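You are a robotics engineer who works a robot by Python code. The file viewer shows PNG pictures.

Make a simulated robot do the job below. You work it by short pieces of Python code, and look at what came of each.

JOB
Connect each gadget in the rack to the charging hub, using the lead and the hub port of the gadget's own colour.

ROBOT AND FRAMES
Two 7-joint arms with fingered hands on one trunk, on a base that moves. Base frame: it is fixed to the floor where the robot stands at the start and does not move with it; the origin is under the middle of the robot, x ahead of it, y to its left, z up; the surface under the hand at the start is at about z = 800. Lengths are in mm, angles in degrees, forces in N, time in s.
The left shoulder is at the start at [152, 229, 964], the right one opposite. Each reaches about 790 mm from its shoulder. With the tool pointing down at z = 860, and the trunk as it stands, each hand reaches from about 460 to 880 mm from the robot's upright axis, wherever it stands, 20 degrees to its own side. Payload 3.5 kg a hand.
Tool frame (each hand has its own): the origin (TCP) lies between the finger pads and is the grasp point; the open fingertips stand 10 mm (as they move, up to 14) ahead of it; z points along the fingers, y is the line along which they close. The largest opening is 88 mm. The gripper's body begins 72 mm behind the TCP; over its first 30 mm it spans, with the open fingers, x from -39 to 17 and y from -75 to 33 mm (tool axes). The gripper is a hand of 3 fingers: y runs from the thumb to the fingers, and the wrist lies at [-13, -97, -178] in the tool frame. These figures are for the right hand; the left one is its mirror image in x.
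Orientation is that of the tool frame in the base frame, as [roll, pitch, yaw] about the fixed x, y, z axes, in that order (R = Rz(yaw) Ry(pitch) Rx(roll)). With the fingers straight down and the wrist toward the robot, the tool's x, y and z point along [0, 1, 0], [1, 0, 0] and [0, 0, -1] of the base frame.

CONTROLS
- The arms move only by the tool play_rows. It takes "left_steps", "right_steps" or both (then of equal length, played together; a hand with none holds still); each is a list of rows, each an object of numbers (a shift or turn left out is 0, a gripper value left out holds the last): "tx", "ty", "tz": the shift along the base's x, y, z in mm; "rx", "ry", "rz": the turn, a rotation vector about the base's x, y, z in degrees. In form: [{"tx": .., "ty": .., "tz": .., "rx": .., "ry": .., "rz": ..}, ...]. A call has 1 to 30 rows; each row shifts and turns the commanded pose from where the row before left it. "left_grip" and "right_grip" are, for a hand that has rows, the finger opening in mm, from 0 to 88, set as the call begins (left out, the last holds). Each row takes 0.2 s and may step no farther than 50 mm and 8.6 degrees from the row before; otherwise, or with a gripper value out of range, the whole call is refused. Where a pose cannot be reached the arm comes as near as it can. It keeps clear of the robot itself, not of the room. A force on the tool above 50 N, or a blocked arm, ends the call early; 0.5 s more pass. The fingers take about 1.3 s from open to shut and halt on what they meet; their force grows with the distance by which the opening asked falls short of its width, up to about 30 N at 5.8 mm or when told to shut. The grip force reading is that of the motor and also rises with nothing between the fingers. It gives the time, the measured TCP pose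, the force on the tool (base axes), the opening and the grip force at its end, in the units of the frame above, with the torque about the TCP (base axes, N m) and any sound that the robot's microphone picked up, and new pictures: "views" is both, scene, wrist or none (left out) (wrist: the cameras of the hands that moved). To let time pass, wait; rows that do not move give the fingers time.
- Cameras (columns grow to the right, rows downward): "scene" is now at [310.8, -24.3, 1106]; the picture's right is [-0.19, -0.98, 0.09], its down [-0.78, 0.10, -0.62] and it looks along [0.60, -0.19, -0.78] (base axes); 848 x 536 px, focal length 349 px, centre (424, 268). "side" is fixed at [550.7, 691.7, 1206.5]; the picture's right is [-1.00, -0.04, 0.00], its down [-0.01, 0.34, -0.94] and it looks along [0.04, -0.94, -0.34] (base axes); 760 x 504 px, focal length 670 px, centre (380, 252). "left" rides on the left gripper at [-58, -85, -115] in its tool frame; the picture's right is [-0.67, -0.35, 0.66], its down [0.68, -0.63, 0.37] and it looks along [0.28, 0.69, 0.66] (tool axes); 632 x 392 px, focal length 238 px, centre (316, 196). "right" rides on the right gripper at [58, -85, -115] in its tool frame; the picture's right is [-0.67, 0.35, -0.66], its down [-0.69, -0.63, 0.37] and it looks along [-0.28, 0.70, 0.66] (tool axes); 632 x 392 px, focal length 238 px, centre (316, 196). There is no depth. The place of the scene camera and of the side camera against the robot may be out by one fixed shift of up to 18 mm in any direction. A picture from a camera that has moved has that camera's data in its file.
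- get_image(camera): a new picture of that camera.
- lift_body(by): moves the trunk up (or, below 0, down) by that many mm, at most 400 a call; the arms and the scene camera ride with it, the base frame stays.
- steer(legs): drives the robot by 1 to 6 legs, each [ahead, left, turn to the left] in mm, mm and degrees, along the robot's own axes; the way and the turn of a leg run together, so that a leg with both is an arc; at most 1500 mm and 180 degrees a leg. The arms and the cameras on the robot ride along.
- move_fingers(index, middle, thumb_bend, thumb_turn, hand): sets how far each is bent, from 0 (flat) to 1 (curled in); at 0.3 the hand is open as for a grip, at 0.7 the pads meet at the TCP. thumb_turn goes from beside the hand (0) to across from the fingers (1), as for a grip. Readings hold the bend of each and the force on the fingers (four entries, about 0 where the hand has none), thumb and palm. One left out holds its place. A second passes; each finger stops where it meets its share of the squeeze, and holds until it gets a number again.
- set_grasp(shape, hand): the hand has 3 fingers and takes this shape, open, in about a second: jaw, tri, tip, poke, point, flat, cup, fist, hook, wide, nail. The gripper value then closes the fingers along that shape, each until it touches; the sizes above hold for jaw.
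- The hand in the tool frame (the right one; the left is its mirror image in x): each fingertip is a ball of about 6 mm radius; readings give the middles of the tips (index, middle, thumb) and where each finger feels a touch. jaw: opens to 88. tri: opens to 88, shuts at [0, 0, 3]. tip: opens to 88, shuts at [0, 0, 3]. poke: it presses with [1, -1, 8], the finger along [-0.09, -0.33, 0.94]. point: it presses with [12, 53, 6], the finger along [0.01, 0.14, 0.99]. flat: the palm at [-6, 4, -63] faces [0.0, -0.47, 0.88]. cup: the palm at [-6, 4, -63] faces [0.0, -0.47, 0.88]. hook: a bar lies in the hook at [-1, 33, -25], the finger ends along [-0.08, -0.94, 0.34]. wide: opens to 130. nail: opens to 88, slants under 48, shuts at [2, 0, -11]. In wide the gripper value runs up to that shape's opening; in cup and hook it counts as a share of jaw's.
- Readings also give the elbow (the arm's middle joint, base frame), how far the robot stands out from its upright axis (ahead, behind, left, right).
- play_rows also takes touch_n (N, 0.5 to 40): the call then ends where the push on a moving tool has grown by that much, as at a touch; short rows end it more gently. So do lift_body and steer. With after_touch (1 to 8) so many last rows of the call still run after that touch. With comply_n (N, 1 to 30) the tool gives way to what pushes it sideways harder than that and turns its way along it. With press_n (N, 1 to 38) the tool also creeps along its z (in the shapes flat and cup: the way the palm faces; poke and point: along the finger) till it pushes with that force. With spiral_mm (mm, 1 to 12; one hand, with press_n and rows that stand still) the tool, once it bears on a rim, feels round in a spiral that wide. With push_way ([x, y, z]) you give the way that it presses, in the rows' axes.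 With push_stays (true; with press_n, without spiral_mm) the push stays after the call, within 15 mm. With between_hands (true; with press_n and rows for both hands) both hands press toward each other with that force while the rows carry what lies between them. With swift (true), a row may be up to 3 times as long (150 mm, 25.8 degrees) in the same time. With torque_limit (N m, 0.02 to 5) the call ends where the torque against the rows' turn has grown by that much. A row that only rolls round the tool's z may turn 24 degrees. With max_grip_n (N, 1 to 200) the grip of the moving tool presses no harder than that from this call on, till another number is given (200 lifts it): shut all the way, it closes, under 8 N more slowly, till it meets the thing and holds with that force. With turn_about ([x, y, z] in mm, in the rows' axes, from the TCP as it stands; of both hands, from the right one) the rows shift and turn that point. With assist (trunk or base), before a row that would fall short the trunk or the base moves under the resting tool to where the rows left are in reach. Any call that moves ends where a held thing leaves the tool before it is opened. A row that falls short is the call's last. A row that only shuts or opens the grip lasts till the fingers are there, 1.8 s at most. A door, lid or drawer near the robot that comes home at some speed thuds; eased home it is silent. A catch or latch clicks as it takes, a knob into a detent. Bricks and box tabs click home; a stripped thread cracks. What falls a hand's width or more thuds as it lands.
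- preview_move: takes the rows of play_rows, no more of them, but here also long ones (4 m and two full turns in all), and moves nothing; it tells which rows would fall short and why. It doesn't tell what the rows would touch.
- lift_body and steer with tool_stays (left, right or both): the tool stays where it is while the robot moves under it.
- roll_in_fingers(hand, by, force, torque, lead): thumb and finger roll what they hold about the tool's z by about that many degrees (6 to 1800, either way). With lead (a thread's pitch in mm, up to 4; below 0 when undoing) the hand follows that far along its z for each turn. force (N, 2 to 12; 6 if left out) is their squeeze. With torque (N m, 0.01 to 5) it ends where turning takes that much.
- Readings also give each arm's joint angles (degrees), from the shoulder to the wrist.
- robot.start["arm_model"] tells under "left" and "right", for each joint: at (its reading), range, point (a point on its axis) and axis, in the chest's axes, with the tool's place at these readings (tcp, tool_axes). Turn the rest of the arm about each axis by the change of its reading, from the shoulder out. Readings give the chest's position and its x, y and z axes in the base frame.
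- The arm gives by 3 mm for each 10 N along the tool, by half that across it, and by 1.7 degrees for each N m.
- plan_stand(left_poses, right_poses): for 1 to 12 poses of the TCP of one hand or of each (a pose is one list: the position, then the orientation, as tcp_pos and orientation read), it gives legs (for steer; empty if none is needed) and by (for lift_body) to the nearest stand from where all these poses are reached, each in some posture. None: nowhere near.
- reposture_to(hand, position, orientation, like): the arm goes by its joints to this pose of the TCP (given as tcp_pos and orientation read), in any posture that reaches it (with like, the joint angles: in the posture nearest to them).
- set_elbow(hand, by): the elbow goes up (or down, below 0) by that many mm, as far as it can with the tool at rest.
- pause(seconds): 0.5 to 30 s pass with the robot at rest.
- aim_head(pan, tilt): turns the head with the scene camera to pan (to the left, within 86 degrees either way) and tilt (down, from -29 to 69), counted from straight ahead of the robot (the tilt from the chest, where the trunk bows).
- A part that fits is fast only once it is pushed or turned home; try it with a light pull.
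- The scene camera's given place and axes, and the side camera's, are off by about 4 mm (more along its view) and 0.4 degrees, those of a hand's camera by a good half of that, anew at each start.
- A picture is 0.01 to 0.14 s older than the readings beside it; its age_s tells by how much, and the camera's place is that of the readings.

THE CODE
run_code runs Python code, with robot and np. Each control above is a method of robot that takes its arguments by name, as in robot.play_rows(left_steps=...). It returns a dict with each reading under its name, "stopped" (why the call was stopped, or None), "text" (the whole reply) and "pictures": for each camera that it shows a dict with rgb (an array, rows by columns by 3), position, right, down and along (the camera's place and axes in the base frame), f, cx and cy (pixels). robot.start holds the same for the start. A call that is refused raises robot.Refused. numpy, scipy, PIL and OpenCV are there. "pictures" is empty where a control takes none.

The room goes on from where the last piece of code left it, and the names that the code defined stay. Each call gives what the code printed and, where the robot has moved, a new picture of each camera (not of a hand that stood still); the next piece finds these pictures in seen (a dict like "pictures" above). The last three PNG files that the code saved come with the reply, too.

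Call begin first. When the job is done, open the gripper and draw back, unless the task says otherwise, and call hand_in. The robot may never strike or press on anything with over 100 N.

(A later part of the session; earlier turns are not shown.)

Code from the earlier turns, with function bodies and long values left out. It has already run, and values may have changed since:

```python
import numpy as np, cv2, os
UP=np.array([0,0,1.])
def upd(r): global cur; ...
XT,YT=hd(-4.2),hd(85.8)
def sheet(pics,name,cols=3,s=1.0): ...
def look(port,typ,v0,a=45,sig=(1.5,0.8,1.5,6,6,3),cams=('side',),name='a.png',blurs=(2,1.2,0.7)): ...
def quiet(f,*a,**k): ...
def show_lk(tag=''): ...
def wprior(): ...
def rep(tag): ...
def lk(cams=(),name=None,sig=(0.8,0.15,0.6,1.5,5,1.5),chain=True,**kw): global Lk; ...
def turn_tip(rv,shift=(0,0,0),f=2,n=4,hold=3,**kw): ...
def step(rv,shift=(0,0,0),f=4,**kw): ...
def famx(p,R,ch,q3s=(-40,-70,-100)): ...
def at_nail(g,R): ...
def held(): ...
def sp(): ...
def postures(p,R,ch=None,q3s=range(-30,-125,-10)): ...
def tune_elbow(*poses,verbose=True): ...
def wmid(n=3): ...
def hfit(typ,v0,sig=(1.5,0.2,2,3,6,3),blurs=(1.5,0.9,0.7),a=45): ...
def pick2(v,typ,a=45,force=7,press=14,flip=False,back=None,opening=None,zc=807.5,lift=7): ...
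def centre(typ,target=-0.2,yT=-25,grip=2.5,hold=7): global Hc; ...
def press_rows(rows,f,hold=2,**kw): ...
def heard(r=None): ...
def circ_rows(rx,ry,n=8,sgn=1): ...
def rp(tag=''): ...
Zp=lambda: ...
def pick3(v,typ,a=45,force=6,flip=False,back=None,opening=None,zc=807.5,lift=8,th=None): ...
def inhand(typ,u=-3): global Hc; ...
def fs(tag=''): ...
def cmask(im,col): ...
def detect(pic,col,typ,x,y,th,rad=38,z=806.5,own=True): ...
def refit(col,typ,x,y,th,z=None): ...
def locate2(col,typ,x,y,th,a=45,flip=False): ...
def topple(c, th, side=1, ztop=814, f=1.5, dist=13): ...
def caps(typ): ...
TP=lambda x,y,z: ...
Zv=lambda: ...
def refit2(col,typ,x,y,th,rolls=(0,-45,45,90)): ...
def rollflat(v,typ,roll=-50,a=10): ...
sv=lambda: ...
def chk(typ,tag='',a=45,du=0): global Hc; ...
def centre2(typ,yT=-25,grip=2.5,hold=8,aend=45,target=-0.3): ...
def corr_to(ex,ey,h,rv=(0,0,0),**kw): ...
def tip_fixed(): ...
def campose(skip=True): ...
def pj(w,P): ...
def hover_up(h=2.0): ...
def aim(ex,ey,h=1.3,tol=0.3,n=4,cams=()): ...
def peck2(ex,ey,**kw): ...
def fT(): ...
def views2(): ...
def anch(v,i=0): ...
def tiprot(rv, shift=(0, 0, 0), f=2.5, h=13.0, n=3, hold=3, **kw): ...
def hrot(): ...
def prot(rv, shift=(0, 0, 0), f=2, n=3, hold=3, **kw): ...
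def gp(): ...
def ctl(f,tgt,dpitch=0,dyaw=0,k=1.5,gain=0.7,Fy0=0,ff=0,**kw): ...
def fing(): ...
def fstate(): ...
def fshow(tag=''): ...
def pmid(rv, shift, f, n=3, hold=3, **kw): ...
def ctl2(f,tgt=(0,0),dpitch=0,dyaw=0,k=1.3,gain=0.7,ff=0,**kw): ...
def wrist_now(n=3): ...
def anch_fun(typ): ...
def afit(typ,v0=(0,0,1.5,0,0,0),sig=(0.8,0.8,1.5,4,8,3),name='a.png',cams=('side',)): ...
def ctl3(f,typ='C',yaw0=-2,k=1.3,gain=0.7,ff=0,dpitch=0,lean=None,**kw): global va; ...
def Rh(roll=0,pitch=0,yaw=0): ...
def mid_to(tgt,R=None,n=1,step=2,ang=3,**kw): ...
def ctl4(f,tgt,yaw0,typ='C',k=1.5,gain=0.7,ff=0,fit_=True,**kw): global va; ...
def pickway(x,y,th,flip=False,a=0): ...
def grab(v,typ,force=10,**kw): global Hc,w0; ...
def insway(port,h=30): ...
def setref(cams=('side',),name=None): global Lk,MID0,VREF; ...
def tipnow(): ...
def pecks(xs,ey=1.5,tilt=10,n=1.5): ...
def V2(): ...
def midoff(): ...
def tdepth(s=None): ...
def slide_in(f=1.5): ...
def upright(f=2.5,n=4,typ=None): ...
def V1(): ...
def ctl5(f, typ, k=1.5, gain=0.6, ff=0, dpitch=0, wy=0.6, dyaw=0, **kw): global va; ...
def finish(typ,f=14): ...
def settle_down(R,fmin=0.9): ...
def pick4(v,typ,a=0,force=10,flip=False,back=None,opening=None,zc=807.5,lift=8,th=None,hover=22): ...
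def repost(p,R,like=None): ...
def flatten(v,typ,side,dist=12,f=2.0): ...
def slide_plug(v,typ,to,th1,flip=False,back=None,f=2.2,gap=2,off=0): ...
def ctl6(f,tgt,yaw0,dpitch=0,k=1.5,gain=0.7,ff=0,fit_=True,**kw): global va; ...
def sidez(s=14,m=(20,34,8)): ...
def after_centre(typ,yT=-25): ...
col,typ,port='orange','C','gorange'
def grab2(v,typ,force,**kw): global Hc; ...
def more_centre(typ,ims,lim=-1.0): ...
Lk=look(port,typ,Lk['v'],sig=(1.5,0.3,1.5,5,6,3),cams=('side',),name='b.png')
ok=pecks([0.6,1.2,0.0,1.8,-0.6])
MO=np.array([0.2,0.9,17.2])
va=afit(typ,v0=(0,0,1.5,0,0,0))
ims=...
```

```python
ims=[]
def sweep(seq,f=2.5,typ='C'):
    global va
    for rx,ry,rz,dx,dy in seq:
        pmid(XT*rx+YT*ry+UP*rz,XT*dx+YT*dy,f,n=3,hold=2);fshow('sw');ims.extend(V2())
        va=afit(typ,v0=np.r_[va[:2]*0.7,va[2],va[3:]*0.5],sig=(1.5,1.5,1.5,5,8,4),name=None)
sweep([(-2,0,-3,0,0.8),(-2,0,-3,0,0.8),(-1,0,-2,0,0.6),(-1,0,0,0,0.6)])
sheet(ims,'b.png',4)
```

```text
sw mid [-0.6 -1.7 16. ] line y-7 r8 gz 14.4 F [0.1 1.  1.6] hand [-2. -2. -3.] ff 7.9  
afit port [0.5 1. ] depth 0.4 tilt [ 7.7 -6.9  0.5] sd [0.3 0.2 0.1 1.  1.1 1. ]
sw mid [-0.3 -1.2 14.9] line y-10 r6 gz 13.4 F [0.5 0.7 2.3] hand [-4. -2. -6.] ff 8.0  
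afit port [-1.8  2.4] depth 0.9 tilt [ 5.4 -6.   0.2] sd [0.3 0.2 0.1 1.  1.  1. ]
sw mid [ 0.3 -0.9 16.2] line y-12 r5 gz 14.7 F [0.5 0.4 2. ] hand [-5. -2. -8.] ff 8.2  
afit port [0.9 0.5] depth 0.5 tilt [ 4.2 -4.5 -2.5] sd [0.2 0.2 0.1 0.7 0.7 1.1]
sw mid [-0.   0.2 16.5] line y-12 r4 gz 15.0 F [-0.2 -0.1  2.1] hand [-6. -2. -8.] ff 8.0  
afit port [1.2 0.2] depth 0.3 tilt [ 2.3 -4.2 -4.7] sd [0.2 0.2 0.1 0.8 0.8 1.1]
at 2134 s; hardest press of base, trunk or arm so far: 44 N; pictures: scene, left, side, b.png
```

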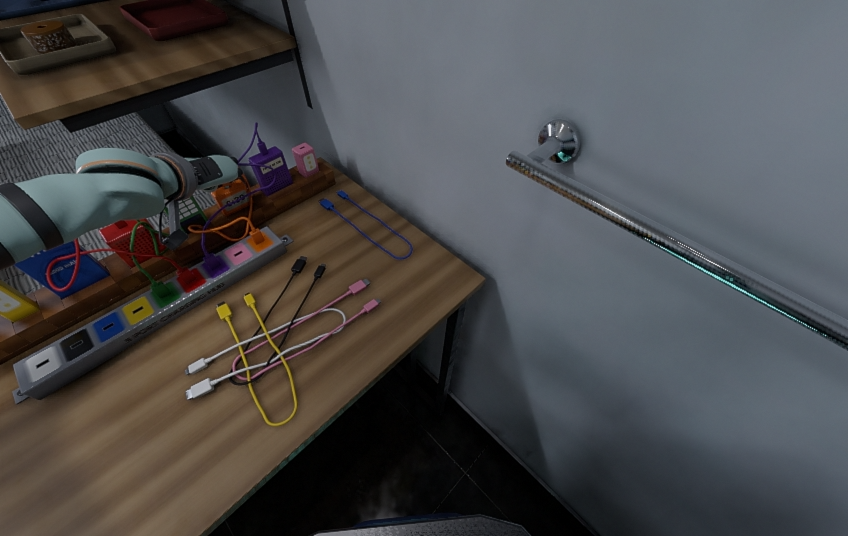

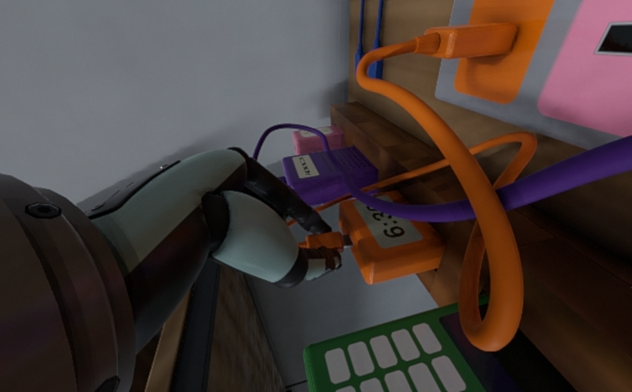

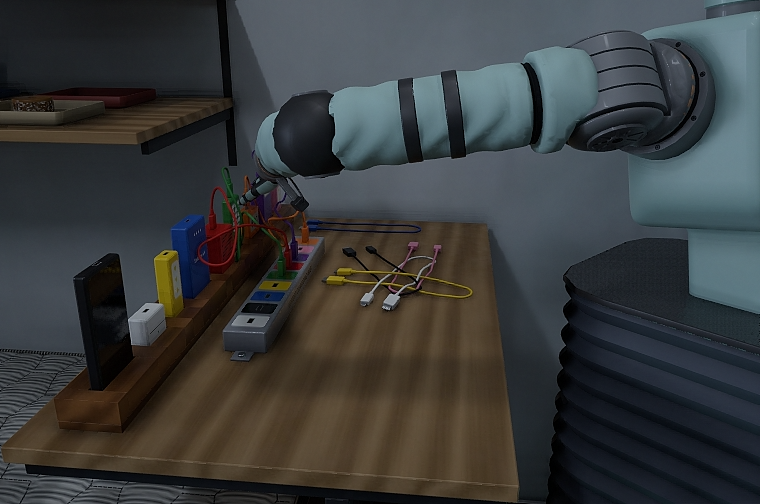

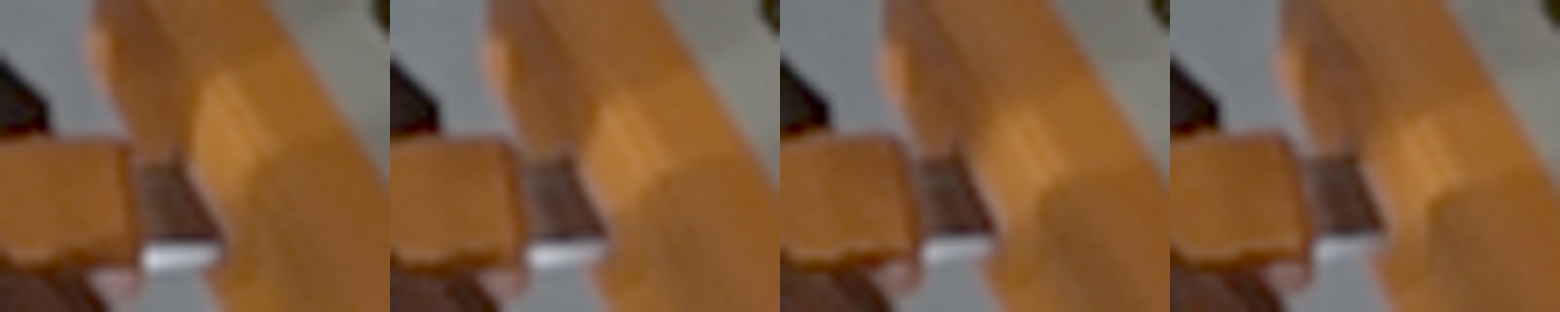

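```python
ims=[]
sweep([(1,0,3,0.9,0.3),(0,0,2,0.6,0.2)],f=2.5)
sweep([(0,0,0,0,0)],f=4.5)
sheet(ims+sidez(s=10,m=(16,30,8)),'b.png',3)
```

```text
sw mid [-0.1 -0.9 15.8] line y-9 r5 gz 14.2 F [ 0.4 -0.8  2.6] hand [-5. -2. -5.] ff 8.4  
afit port [-0.8  0.2] depth 0.6 tilt [ 3.1 -3.4 -2.1] sd [0.2 0.2 0.1 1.  1.  1.3]
sw mid [ 1.  -0.1 16.3] line y-7 r5 gz 14.8 F [ 0.7 -0.8  2.5] hand [-5. -2. -3.] ff 8.5  
afit port [ 1.4 -0.5] depth 0.3 tilt [ 3.5 -0.1 -2.4] sd [0.3 0.2 0.1 0.8 0.9 1.4]
sw mid [ 0.9  0.  15.9] line y-7 r5 gz 14.4 F [-0.  -1.   3.6] hand [-5. -2. -3.] ff 8.5  
afit port [ 1.5 -0.7] depth 0.3 tilt [ 3.4 -0.2 -2.6] sd [0.3 0.2 0.1 0.8 0.8 1.4]
at 2137 s; hardest press of base, trunk or arm so far: 44 N; pictures: scene, left, side, b.png
```

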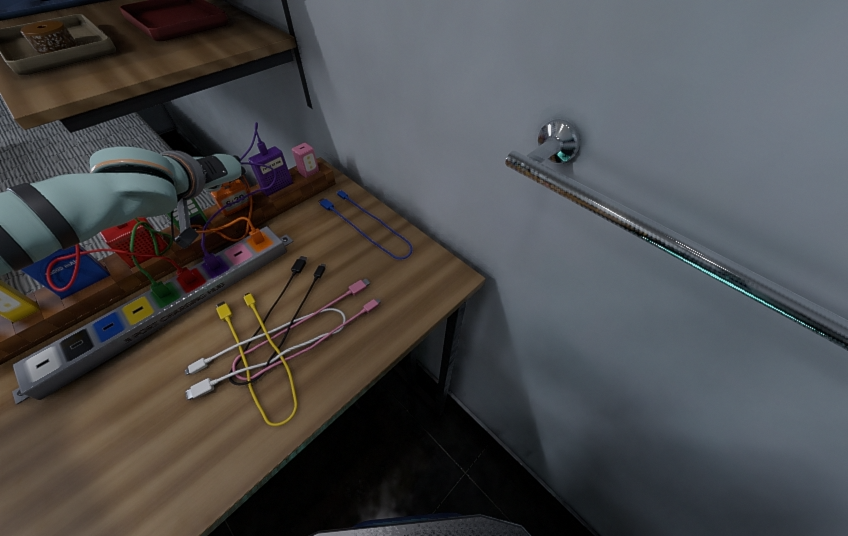

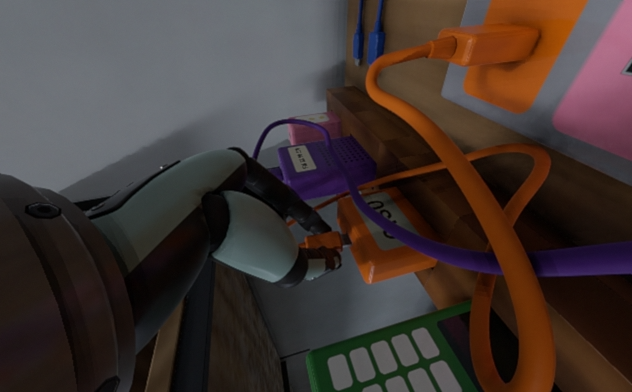

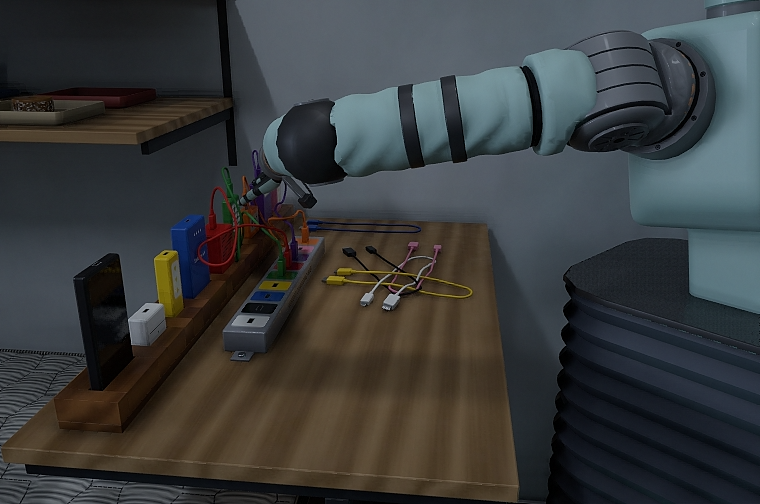

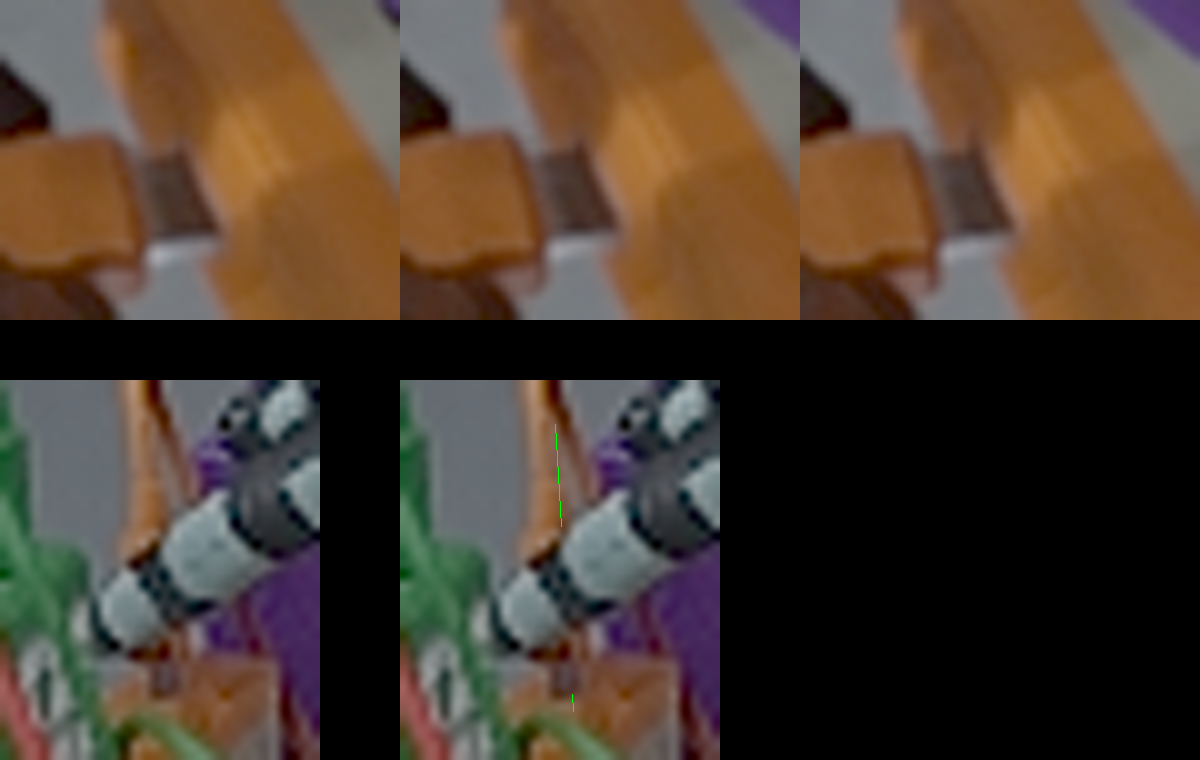

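```python
ims=[]
for i in range(4): ctl5(2.5,typ,dpitch=4,wy=0.3)
ctl5(3,typ,wy=0.3)
sheet(ims,'b.png',3)
```

```text
f2.5 mid [ 0.2  1.4 16.1] line y-7 r2 gz 14.7 F [ 0.4 -0.6  2.9] hand [-8.  2. -2.] ff 8.7  
afit port [-0.2  1. ] depth 0.8 tilt [ 0.9 -0.4 -0.2] sd [0.3 0.2 0.1 0.9 0.9 1.3]
f2.5 mid [ 1.3  1.5 15.7] line y-7 r1 gz 14.5 F [0.2 0.4 2. ] hand [-9.  6. -2.] ff 8.1  
afit port [-0.4  2.2] depth 1.0 tilt [-0.7 -0.1  2.6] sd [0.3 0.3 0.1 1.  1.  1.1]
f2.5 mid [ 1.3  0.7 15.9] line y-8 r1 gz 14.7 F [1.  0.1 3.1] hand [-8. 10. -2.] ff 8.2  
afit port [-0.9  1.6] depth 0.7 tilt [2.  3.5 2.2] sd [0.3 0.3 0.1 1.1 1.1 1. ]
f2.5 mid [ 1.   2.  15.9] line y-8 r-0 gz 14.8 F [0.9 0.2 2.8] hand [-9. 14. -3.] ff 8.3  
afit port [-1.2  2.3] depth 0.4 tilt [-0.5  3.9  0.1] sd [0.3 0.3 0.2 1.3 1.3 1.4]
f3.0 mid [ 0.2  1.5 15.5] line y-8 r0 gz 14.3 F [1.1 0.2 2.9] hand [-8. 14. -2.] ff 8.3  
afit port [-1.8  2.6] depth 0.4 tilt [-0.8  0.7 -0.1] sd [0.3 0.3 0.2 1.5 1.5 1.3]
at 2144 s; hardest press of base, trunk or arm so far: 44 N; pictures: scene, left, side, b.png
```

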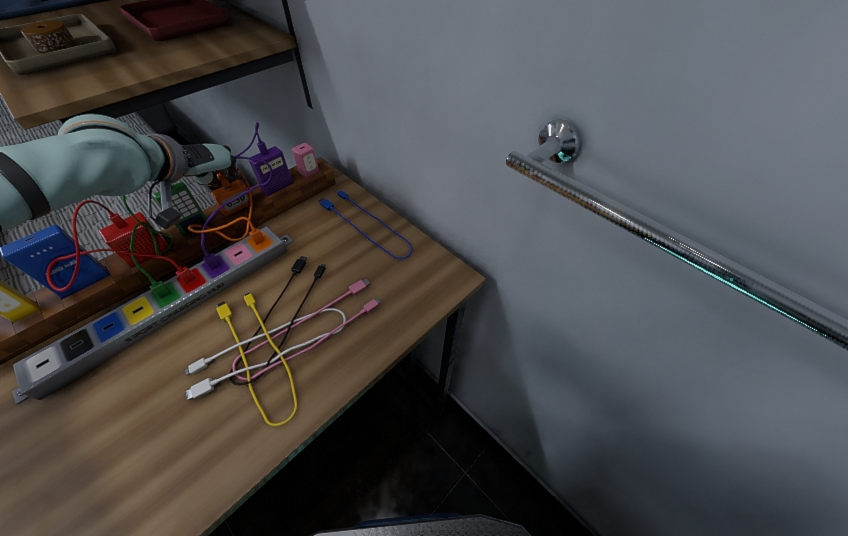

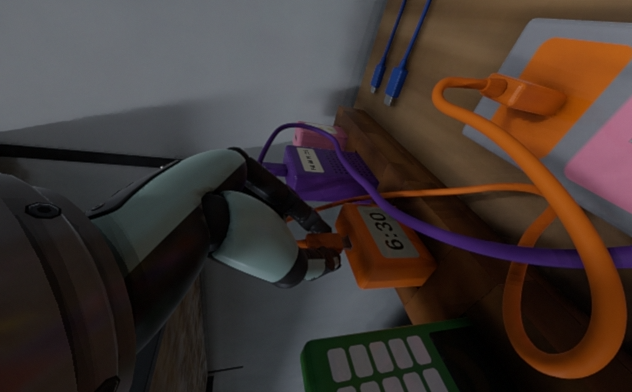

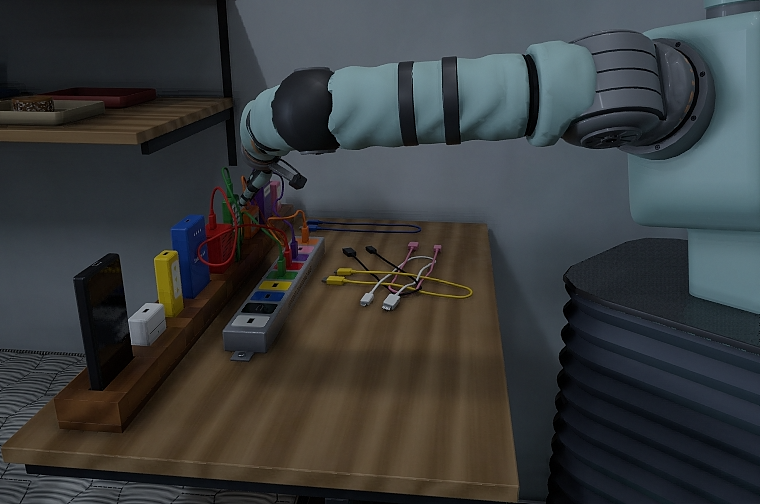

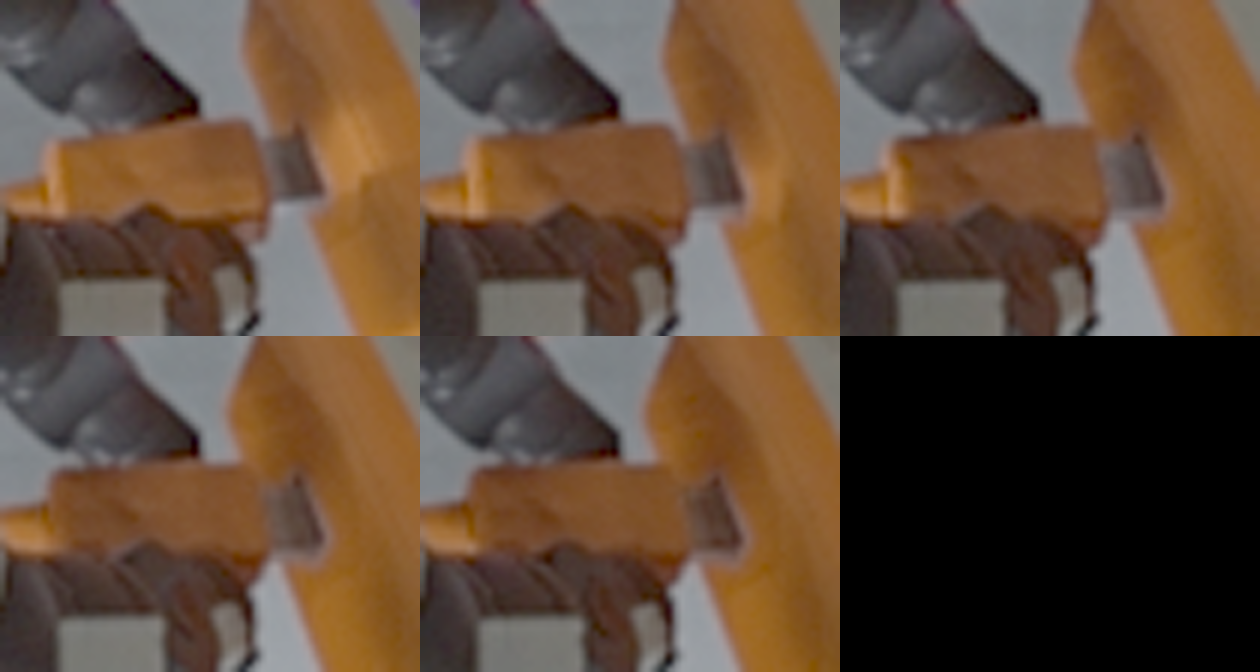

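```python
ims=[]
ctl6(4,(0.6,1.4),-7,max_grip_n=11,hold=4)
for f in (6.5,8.5,10.5,12,13.5):
    h_=ctl6(f,(0.6,1.4),-7,ff=-0.6,hold=4)
    if h_ or abs(va[3])>7 or abs(va[4])>7: break
sheet(ims,'b.png',3);print(h_)
```

```text
f4.0 mid [ 0.1  0.1 13.4] line y-13 r8 gz 13.5 F [ 1.  -1.1  4.1] hand [-8. 14. -2.] ff 11.4  
afit port [-2.7  2.2] depth 0.1 tilt [-0.7 -4.1 -1.3] sd [0.2 0.2 0.3 1.7 1.8 1.2]
f6.5 mid [-0.1  0.5 12.7] line y-10 r5 gz 12.9 F [ 1.3 -2.2  6.3] hand [-12.  14.   1.] ff 11.7  
afit port [-2.4  2.3] depth 0.1 tilt [-1.3 -4.1 -1.4] sd [0.3 0.3 0.2 1.5 1.8 1.6]
f8.5 mid [ 0.4  1.6 12.3] line y-13 r7 gz 11.9 F [ 1.  -2.3  7.6] hand [-16.  13.   2.] ff 12.4  
afit port [-2.   2.4] depth 0.3 tilt [ 0.2 -0.4 -0. ] sd [0.3 0.3 0.2 1.9 2.2 2.1]
f10.5 mid [ 1.2  0.5 11. ] line y-13 r7 gz 10.1 F [ 1.7 -2.   8.9] hand [-20.  13.   5.] ff 12.4  
afit port [-0.9  2.1] depth 1.3 tilt [7.  9.7 4.3] sd [0.4 0.3 0.2 1.1 1.3 0.9]
False
at 2151 s; hardest press of base, trunk or arm so far: 44 N; pictures: scene, left, side, b.png
```

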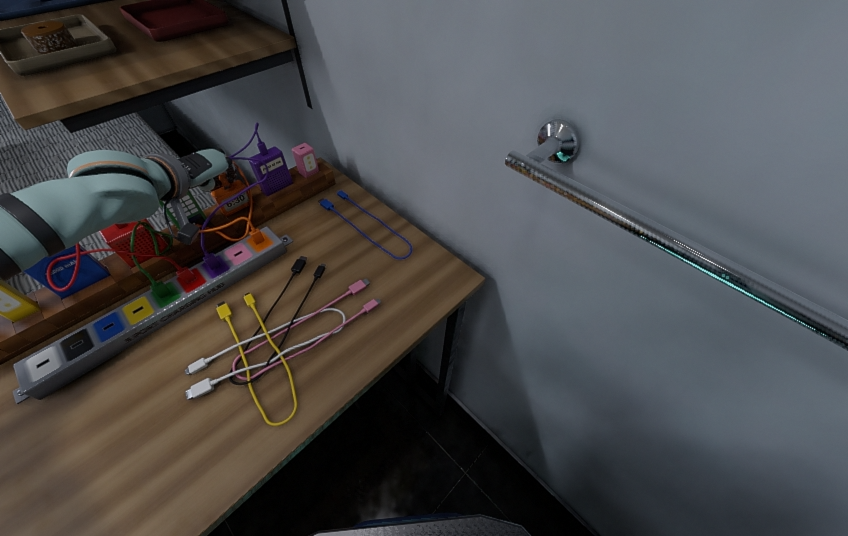

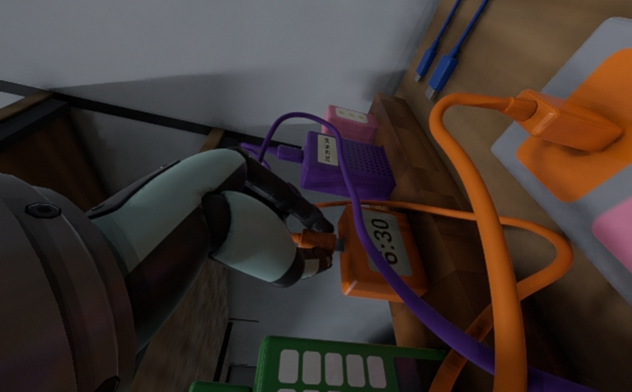

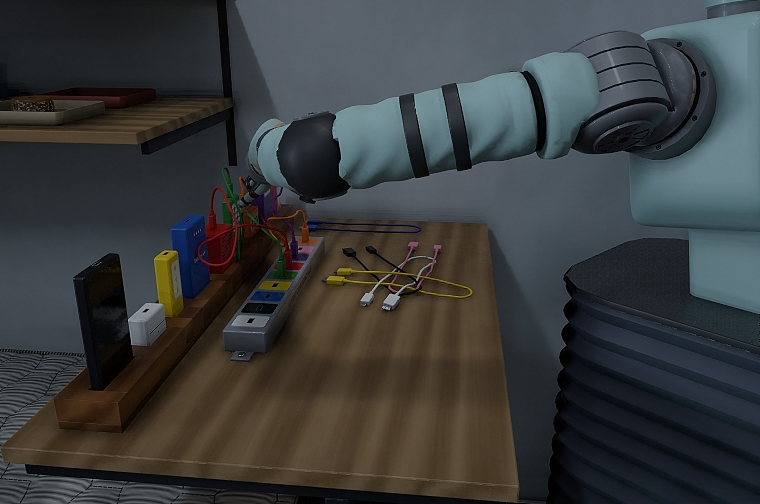

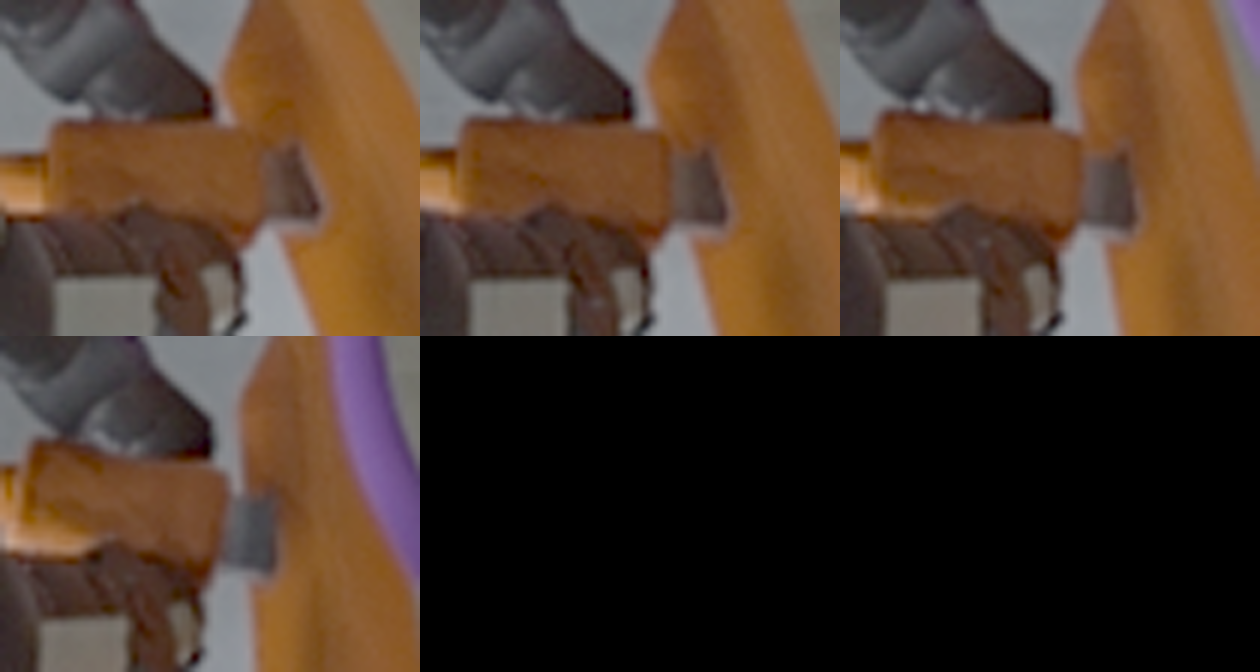

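```python
ims=[]
pmid([0,0,0],[0,0,0],2,n=1,hold=4);fshow('ease');print(cur['left_fingertips'])
va=afit(typ,v0=(-1,2,1,3,3,0),sig=(1.5,1.5,1.5,6,8,4))
sheet(V1()+sidez(s=10,m=(16,30,8)),'b.png',3)
```

```text
ease mid [ 0.2  0.9 12.9] line y-13 r7 gz 11.9 F [ 0.8 -1.4  5. ] hand [-20.  13.   5.] ff 12.9  
[[-3.2, 7.7, 4.6], [6.5, -1.4, -48.6], [7.3, -9.3, 0.8]]
afit port [-2.7  2.4] depth 0.3 tilt [ 9.7 11.3  3.9] sd [0.4 0.3 0.2 1.1 1.2 0.9]
at 2152 s; hardest press of base, trunk or arm so far: 44 N; pictures: scene, side, a.png, b.png
```

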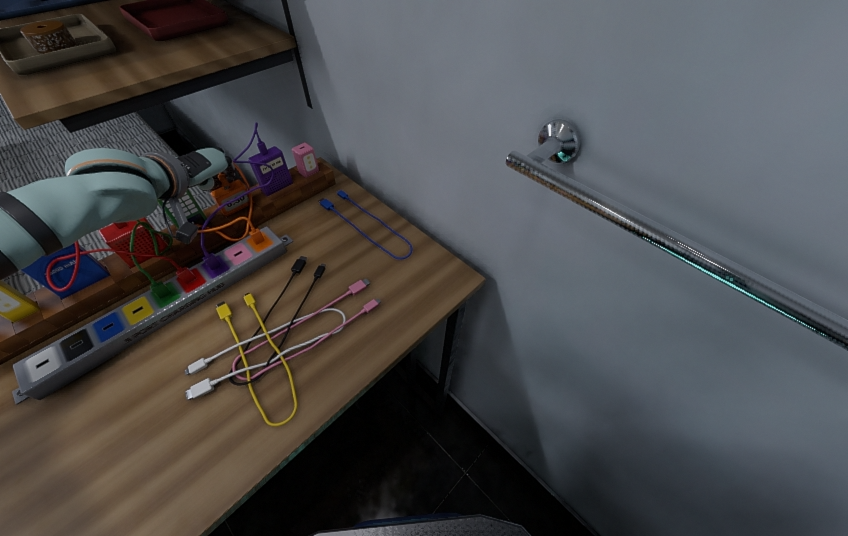

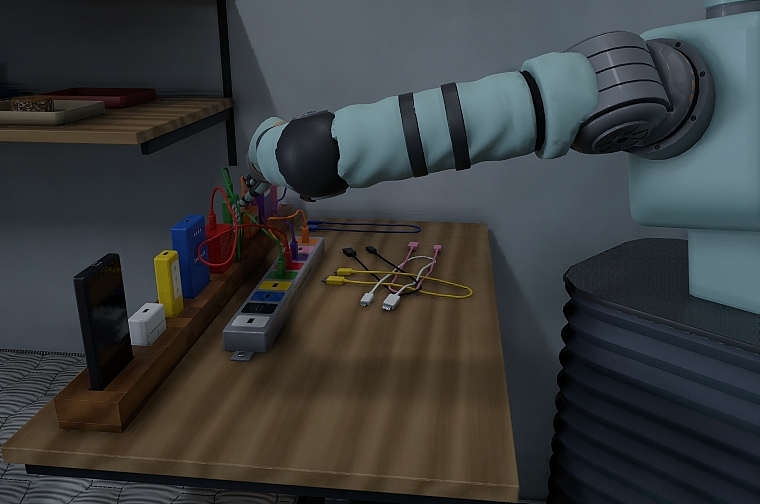

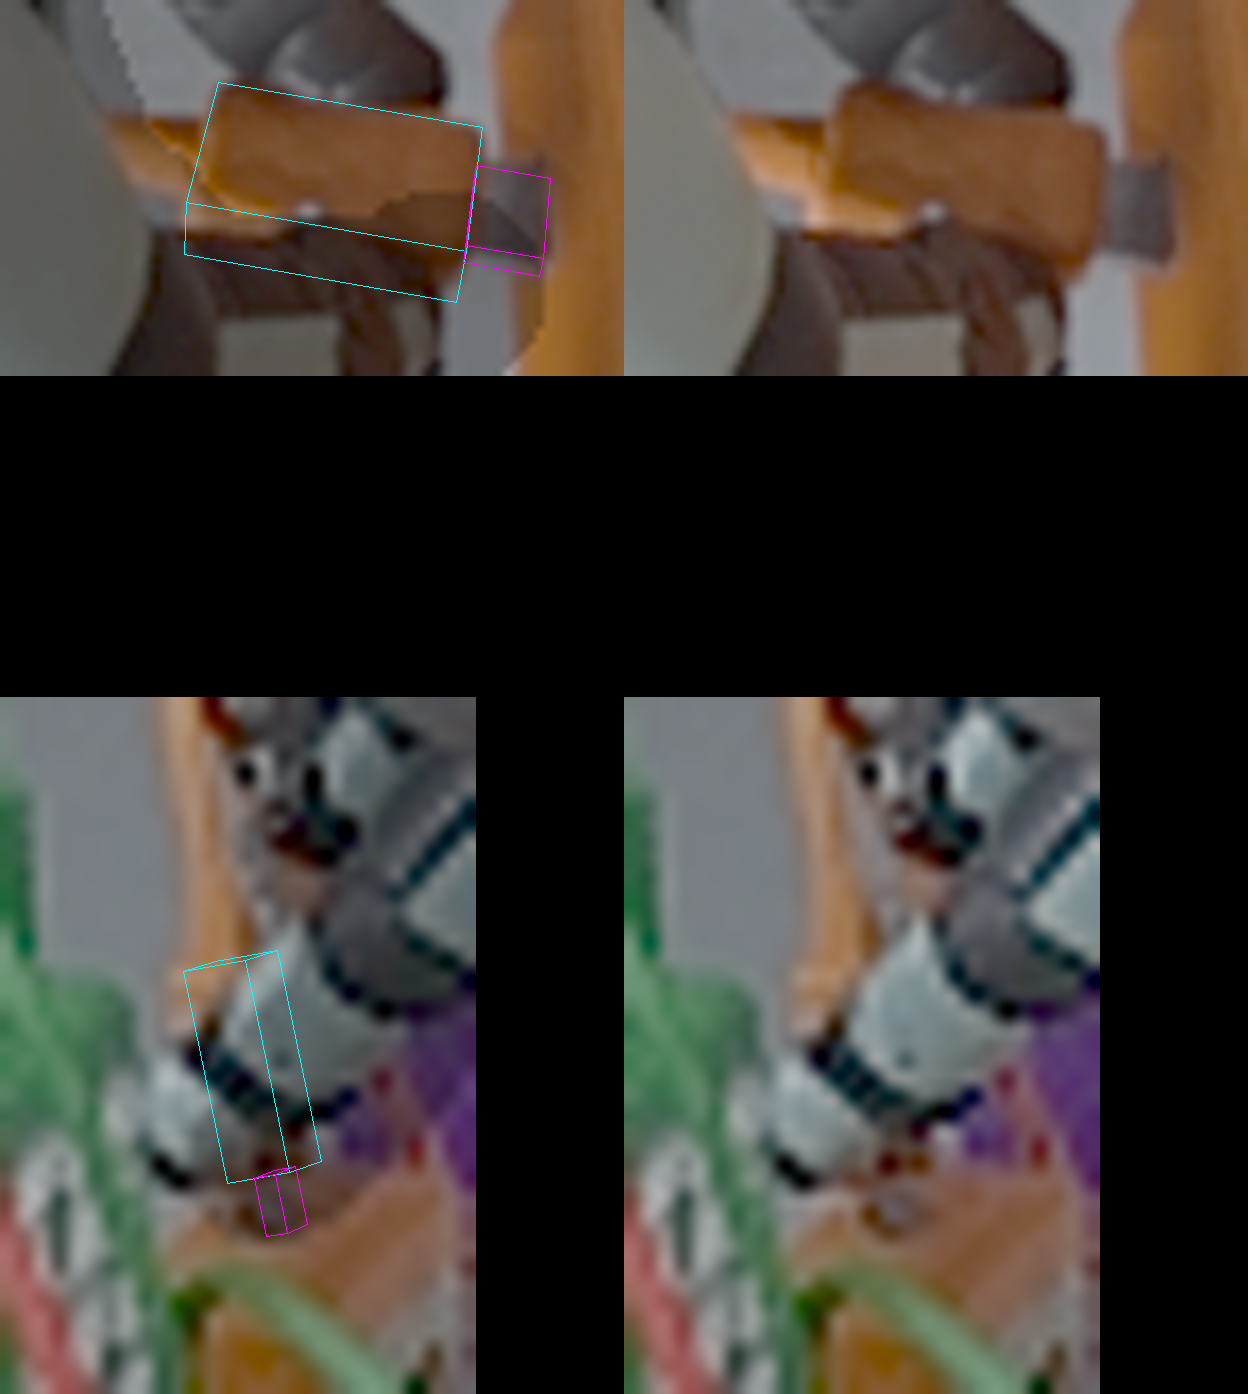

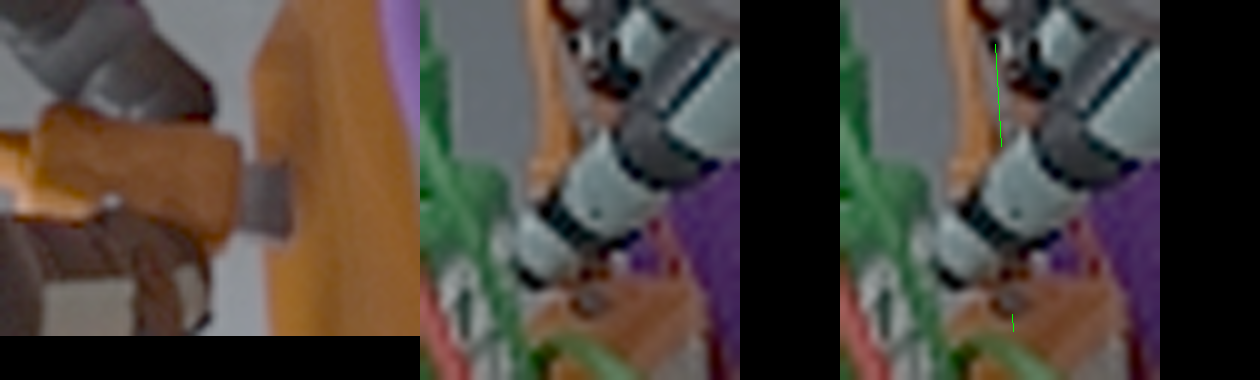

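```python
ims=[]
pmid([0,0,0],[0,0,0],1.5,n=1,hold=4);fshow('ease');print(cur['left_fingertips']);ims+=V1()
pmid([0,0,0],[0,0,0],1.5,n=1,hold=4,max_grip_n=7);fshow('ease');print(cur['left_fingertips']);ims+=V1()
va=afit(typ,v0=(-2,2,0.5,5,5,0),sig=(1.5,1.5,1.5,6,8,4))
sheet(ims+sidez(s=10,m=(16,30,8)),'b.png',4)
```

```text
ease mid [ 1.2  1.9 13. ] line y-10 r6 gz 12.3 F [ 0.4 -1.4  1.9] hand [-20.  13.   5.] ff 12.9  
[[-3.2, 7.7, 4.6], [6.5, -1.4, -48.6], [5.7, -9.1, 0.6]]
ease mid [ 1.8  3.1 13.9] line y-10 r-1 gz 13.2 F [ 0.3 -0.6  1.6] hand [-20.  13.   5.] ff 8.0  
[[-2.2, 7.4, 3.6], [6.5, -1.4, -48.6], [6.1, -11.0, 1.3]]
afit port [-1.5  3. ] depth 0.1 tilt [ 2.  14.1  2. ] sd [0.4 0.3 0.1 1.3 1.3 2.5]
at 2155 s; hardest press of base, trunk or arm so far: 44 N; pictures: scene, side, a.png, b.png
```

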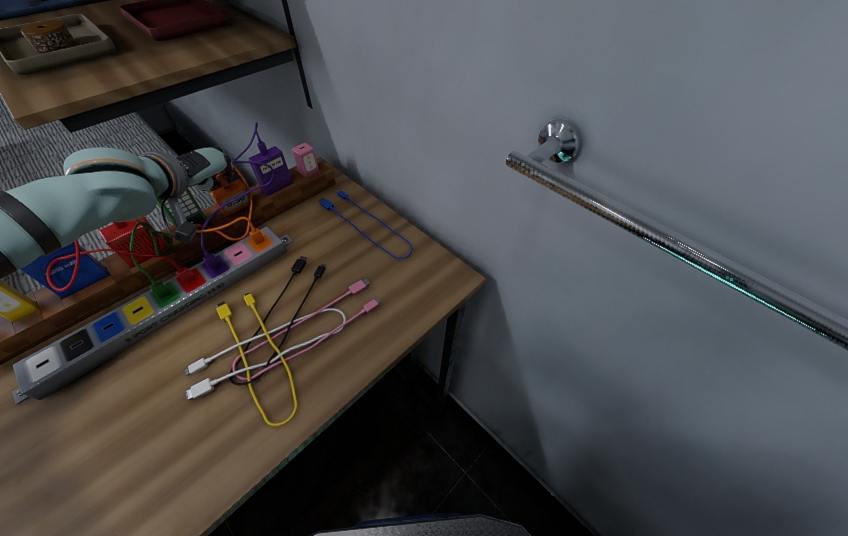

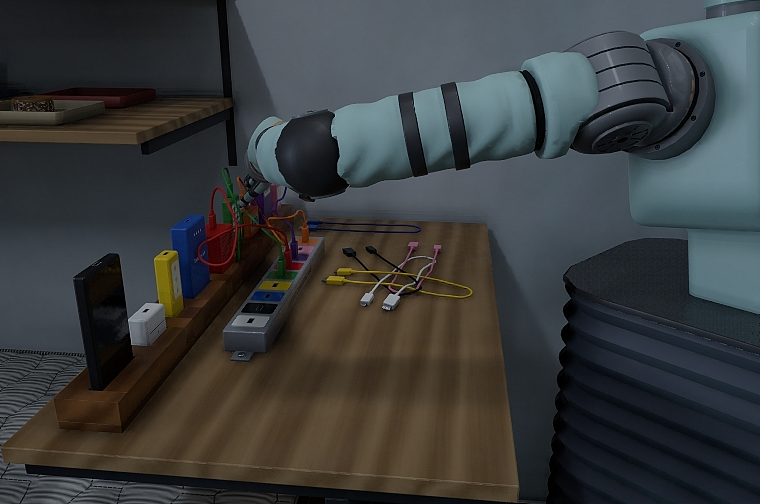

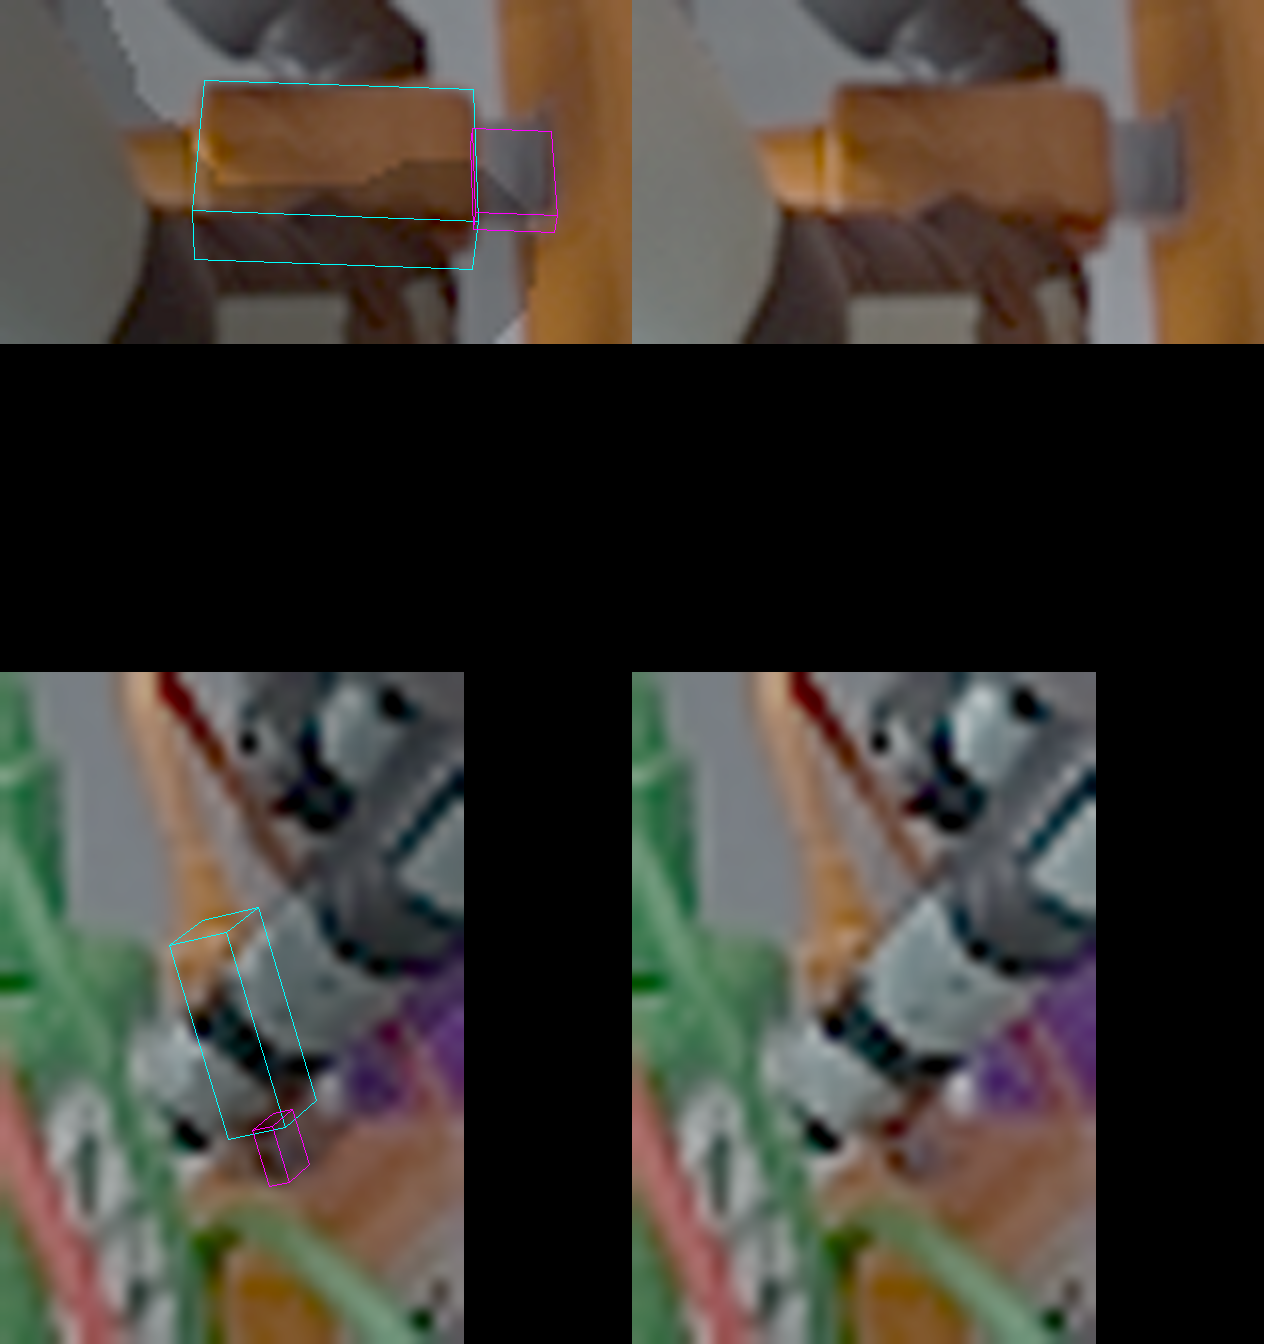

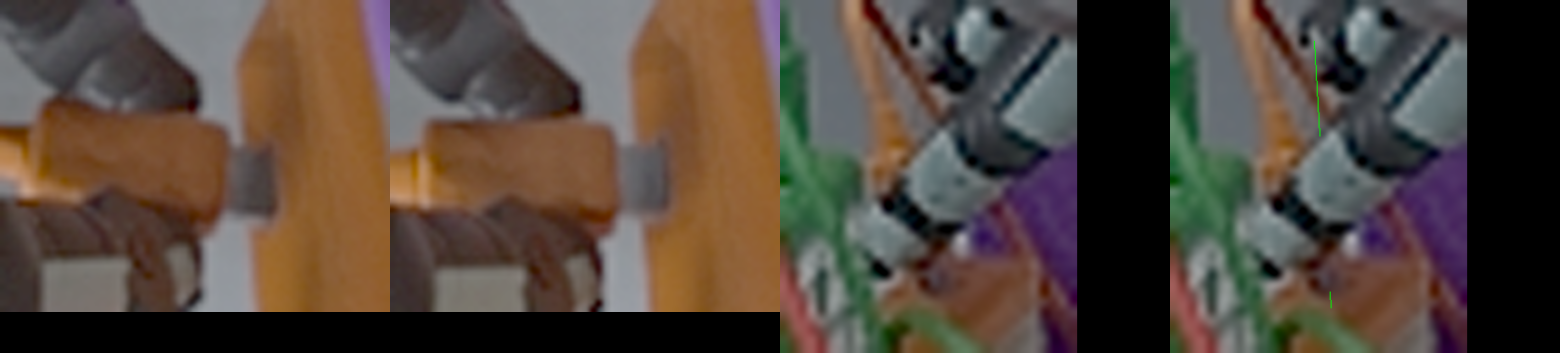

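```python
ims=[]
def twist():
    t=np.array(cur['left_fingertips']);return t[2][0]-t[0][0]
for g,rv,sh in ((5.5,(3,0,-2),(-1.0,-0.3)),(4.5,(4,0,-2),(-1.0,-0.3)),(4.5,(4,0,-2),(-0.3,-0.2))):
    pmid(XT*rv[0]+YT*rv[1]+UP*rv[2],XT*sh[0]+YT*sh[1],1.3,n=3,hold=3,max_grip_n=g);fshow('rec');print('   twist %.1f'%twist(),cur['left_fingertips']);ims+=V1()
    va=afit(typ,v0=np.r_[0,0.5,0.4,va[3:]*0.6],sig=(0.6,0.6,1.5,6,8,4),name=None)
sheet(ims+sidez(s=10,m=(16,30,8)),'b.png',3)
```

```text
rec mid [ 1.7  2.8 12.8] line y-7 r-2 gz 12.5 F [ 0.4 -1.2  0.8] hand [-17.  13.   3.] ff 6.6  
   twist 6.8 [[-1.1, 8.1, 4.5], [6.5, -1.4, -48.6], [5.7, -12.0, 2.3]]
afit port [0.  0.9] depth 1.5 tilt [-2.8  7.5  7.3] sd [0.3 0.3 0.1 1.1 1.  2.1]
rec mid [ 0.3  1.  13.8] line y-6 r3 gz 13.2 F [ 1.3 -0.5  2.6] hand [-13.  13.   2.] ff 5.7  
   twist 5.5 [[-1.1, 8.1, 4.5], [8.1, -2.2, -46.6], [4.4, -11.4, 1.4]]
afit port [-0.7  1.1] depth 1.0 tilt [-0.6  2.6  3.2] sd [0.3 0.3 0.2 1.3 1.3 2.1]
rec mid [-0.9  1.3 13.6] line y-7 r2 gz 13.9 F [1.5 0.4 1.1] hand [-8. 14.  0.] ff 5.7  
   twist 4.4 [[-1.1, 8.1, 4.5], [8.1, -2.2, -46.6], [3.3, -12.4, 2.8]]
afit port [-1.   0.7] depth 0.7 tilt [-2.1 -2.6 -2. ] sd [0.3 0.2 0.2 1.3 1.5 1.8]
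at 2159 s; hardest press of base, trunk or arm so far: 44 N; pictures: scene, left, side, b.png
```

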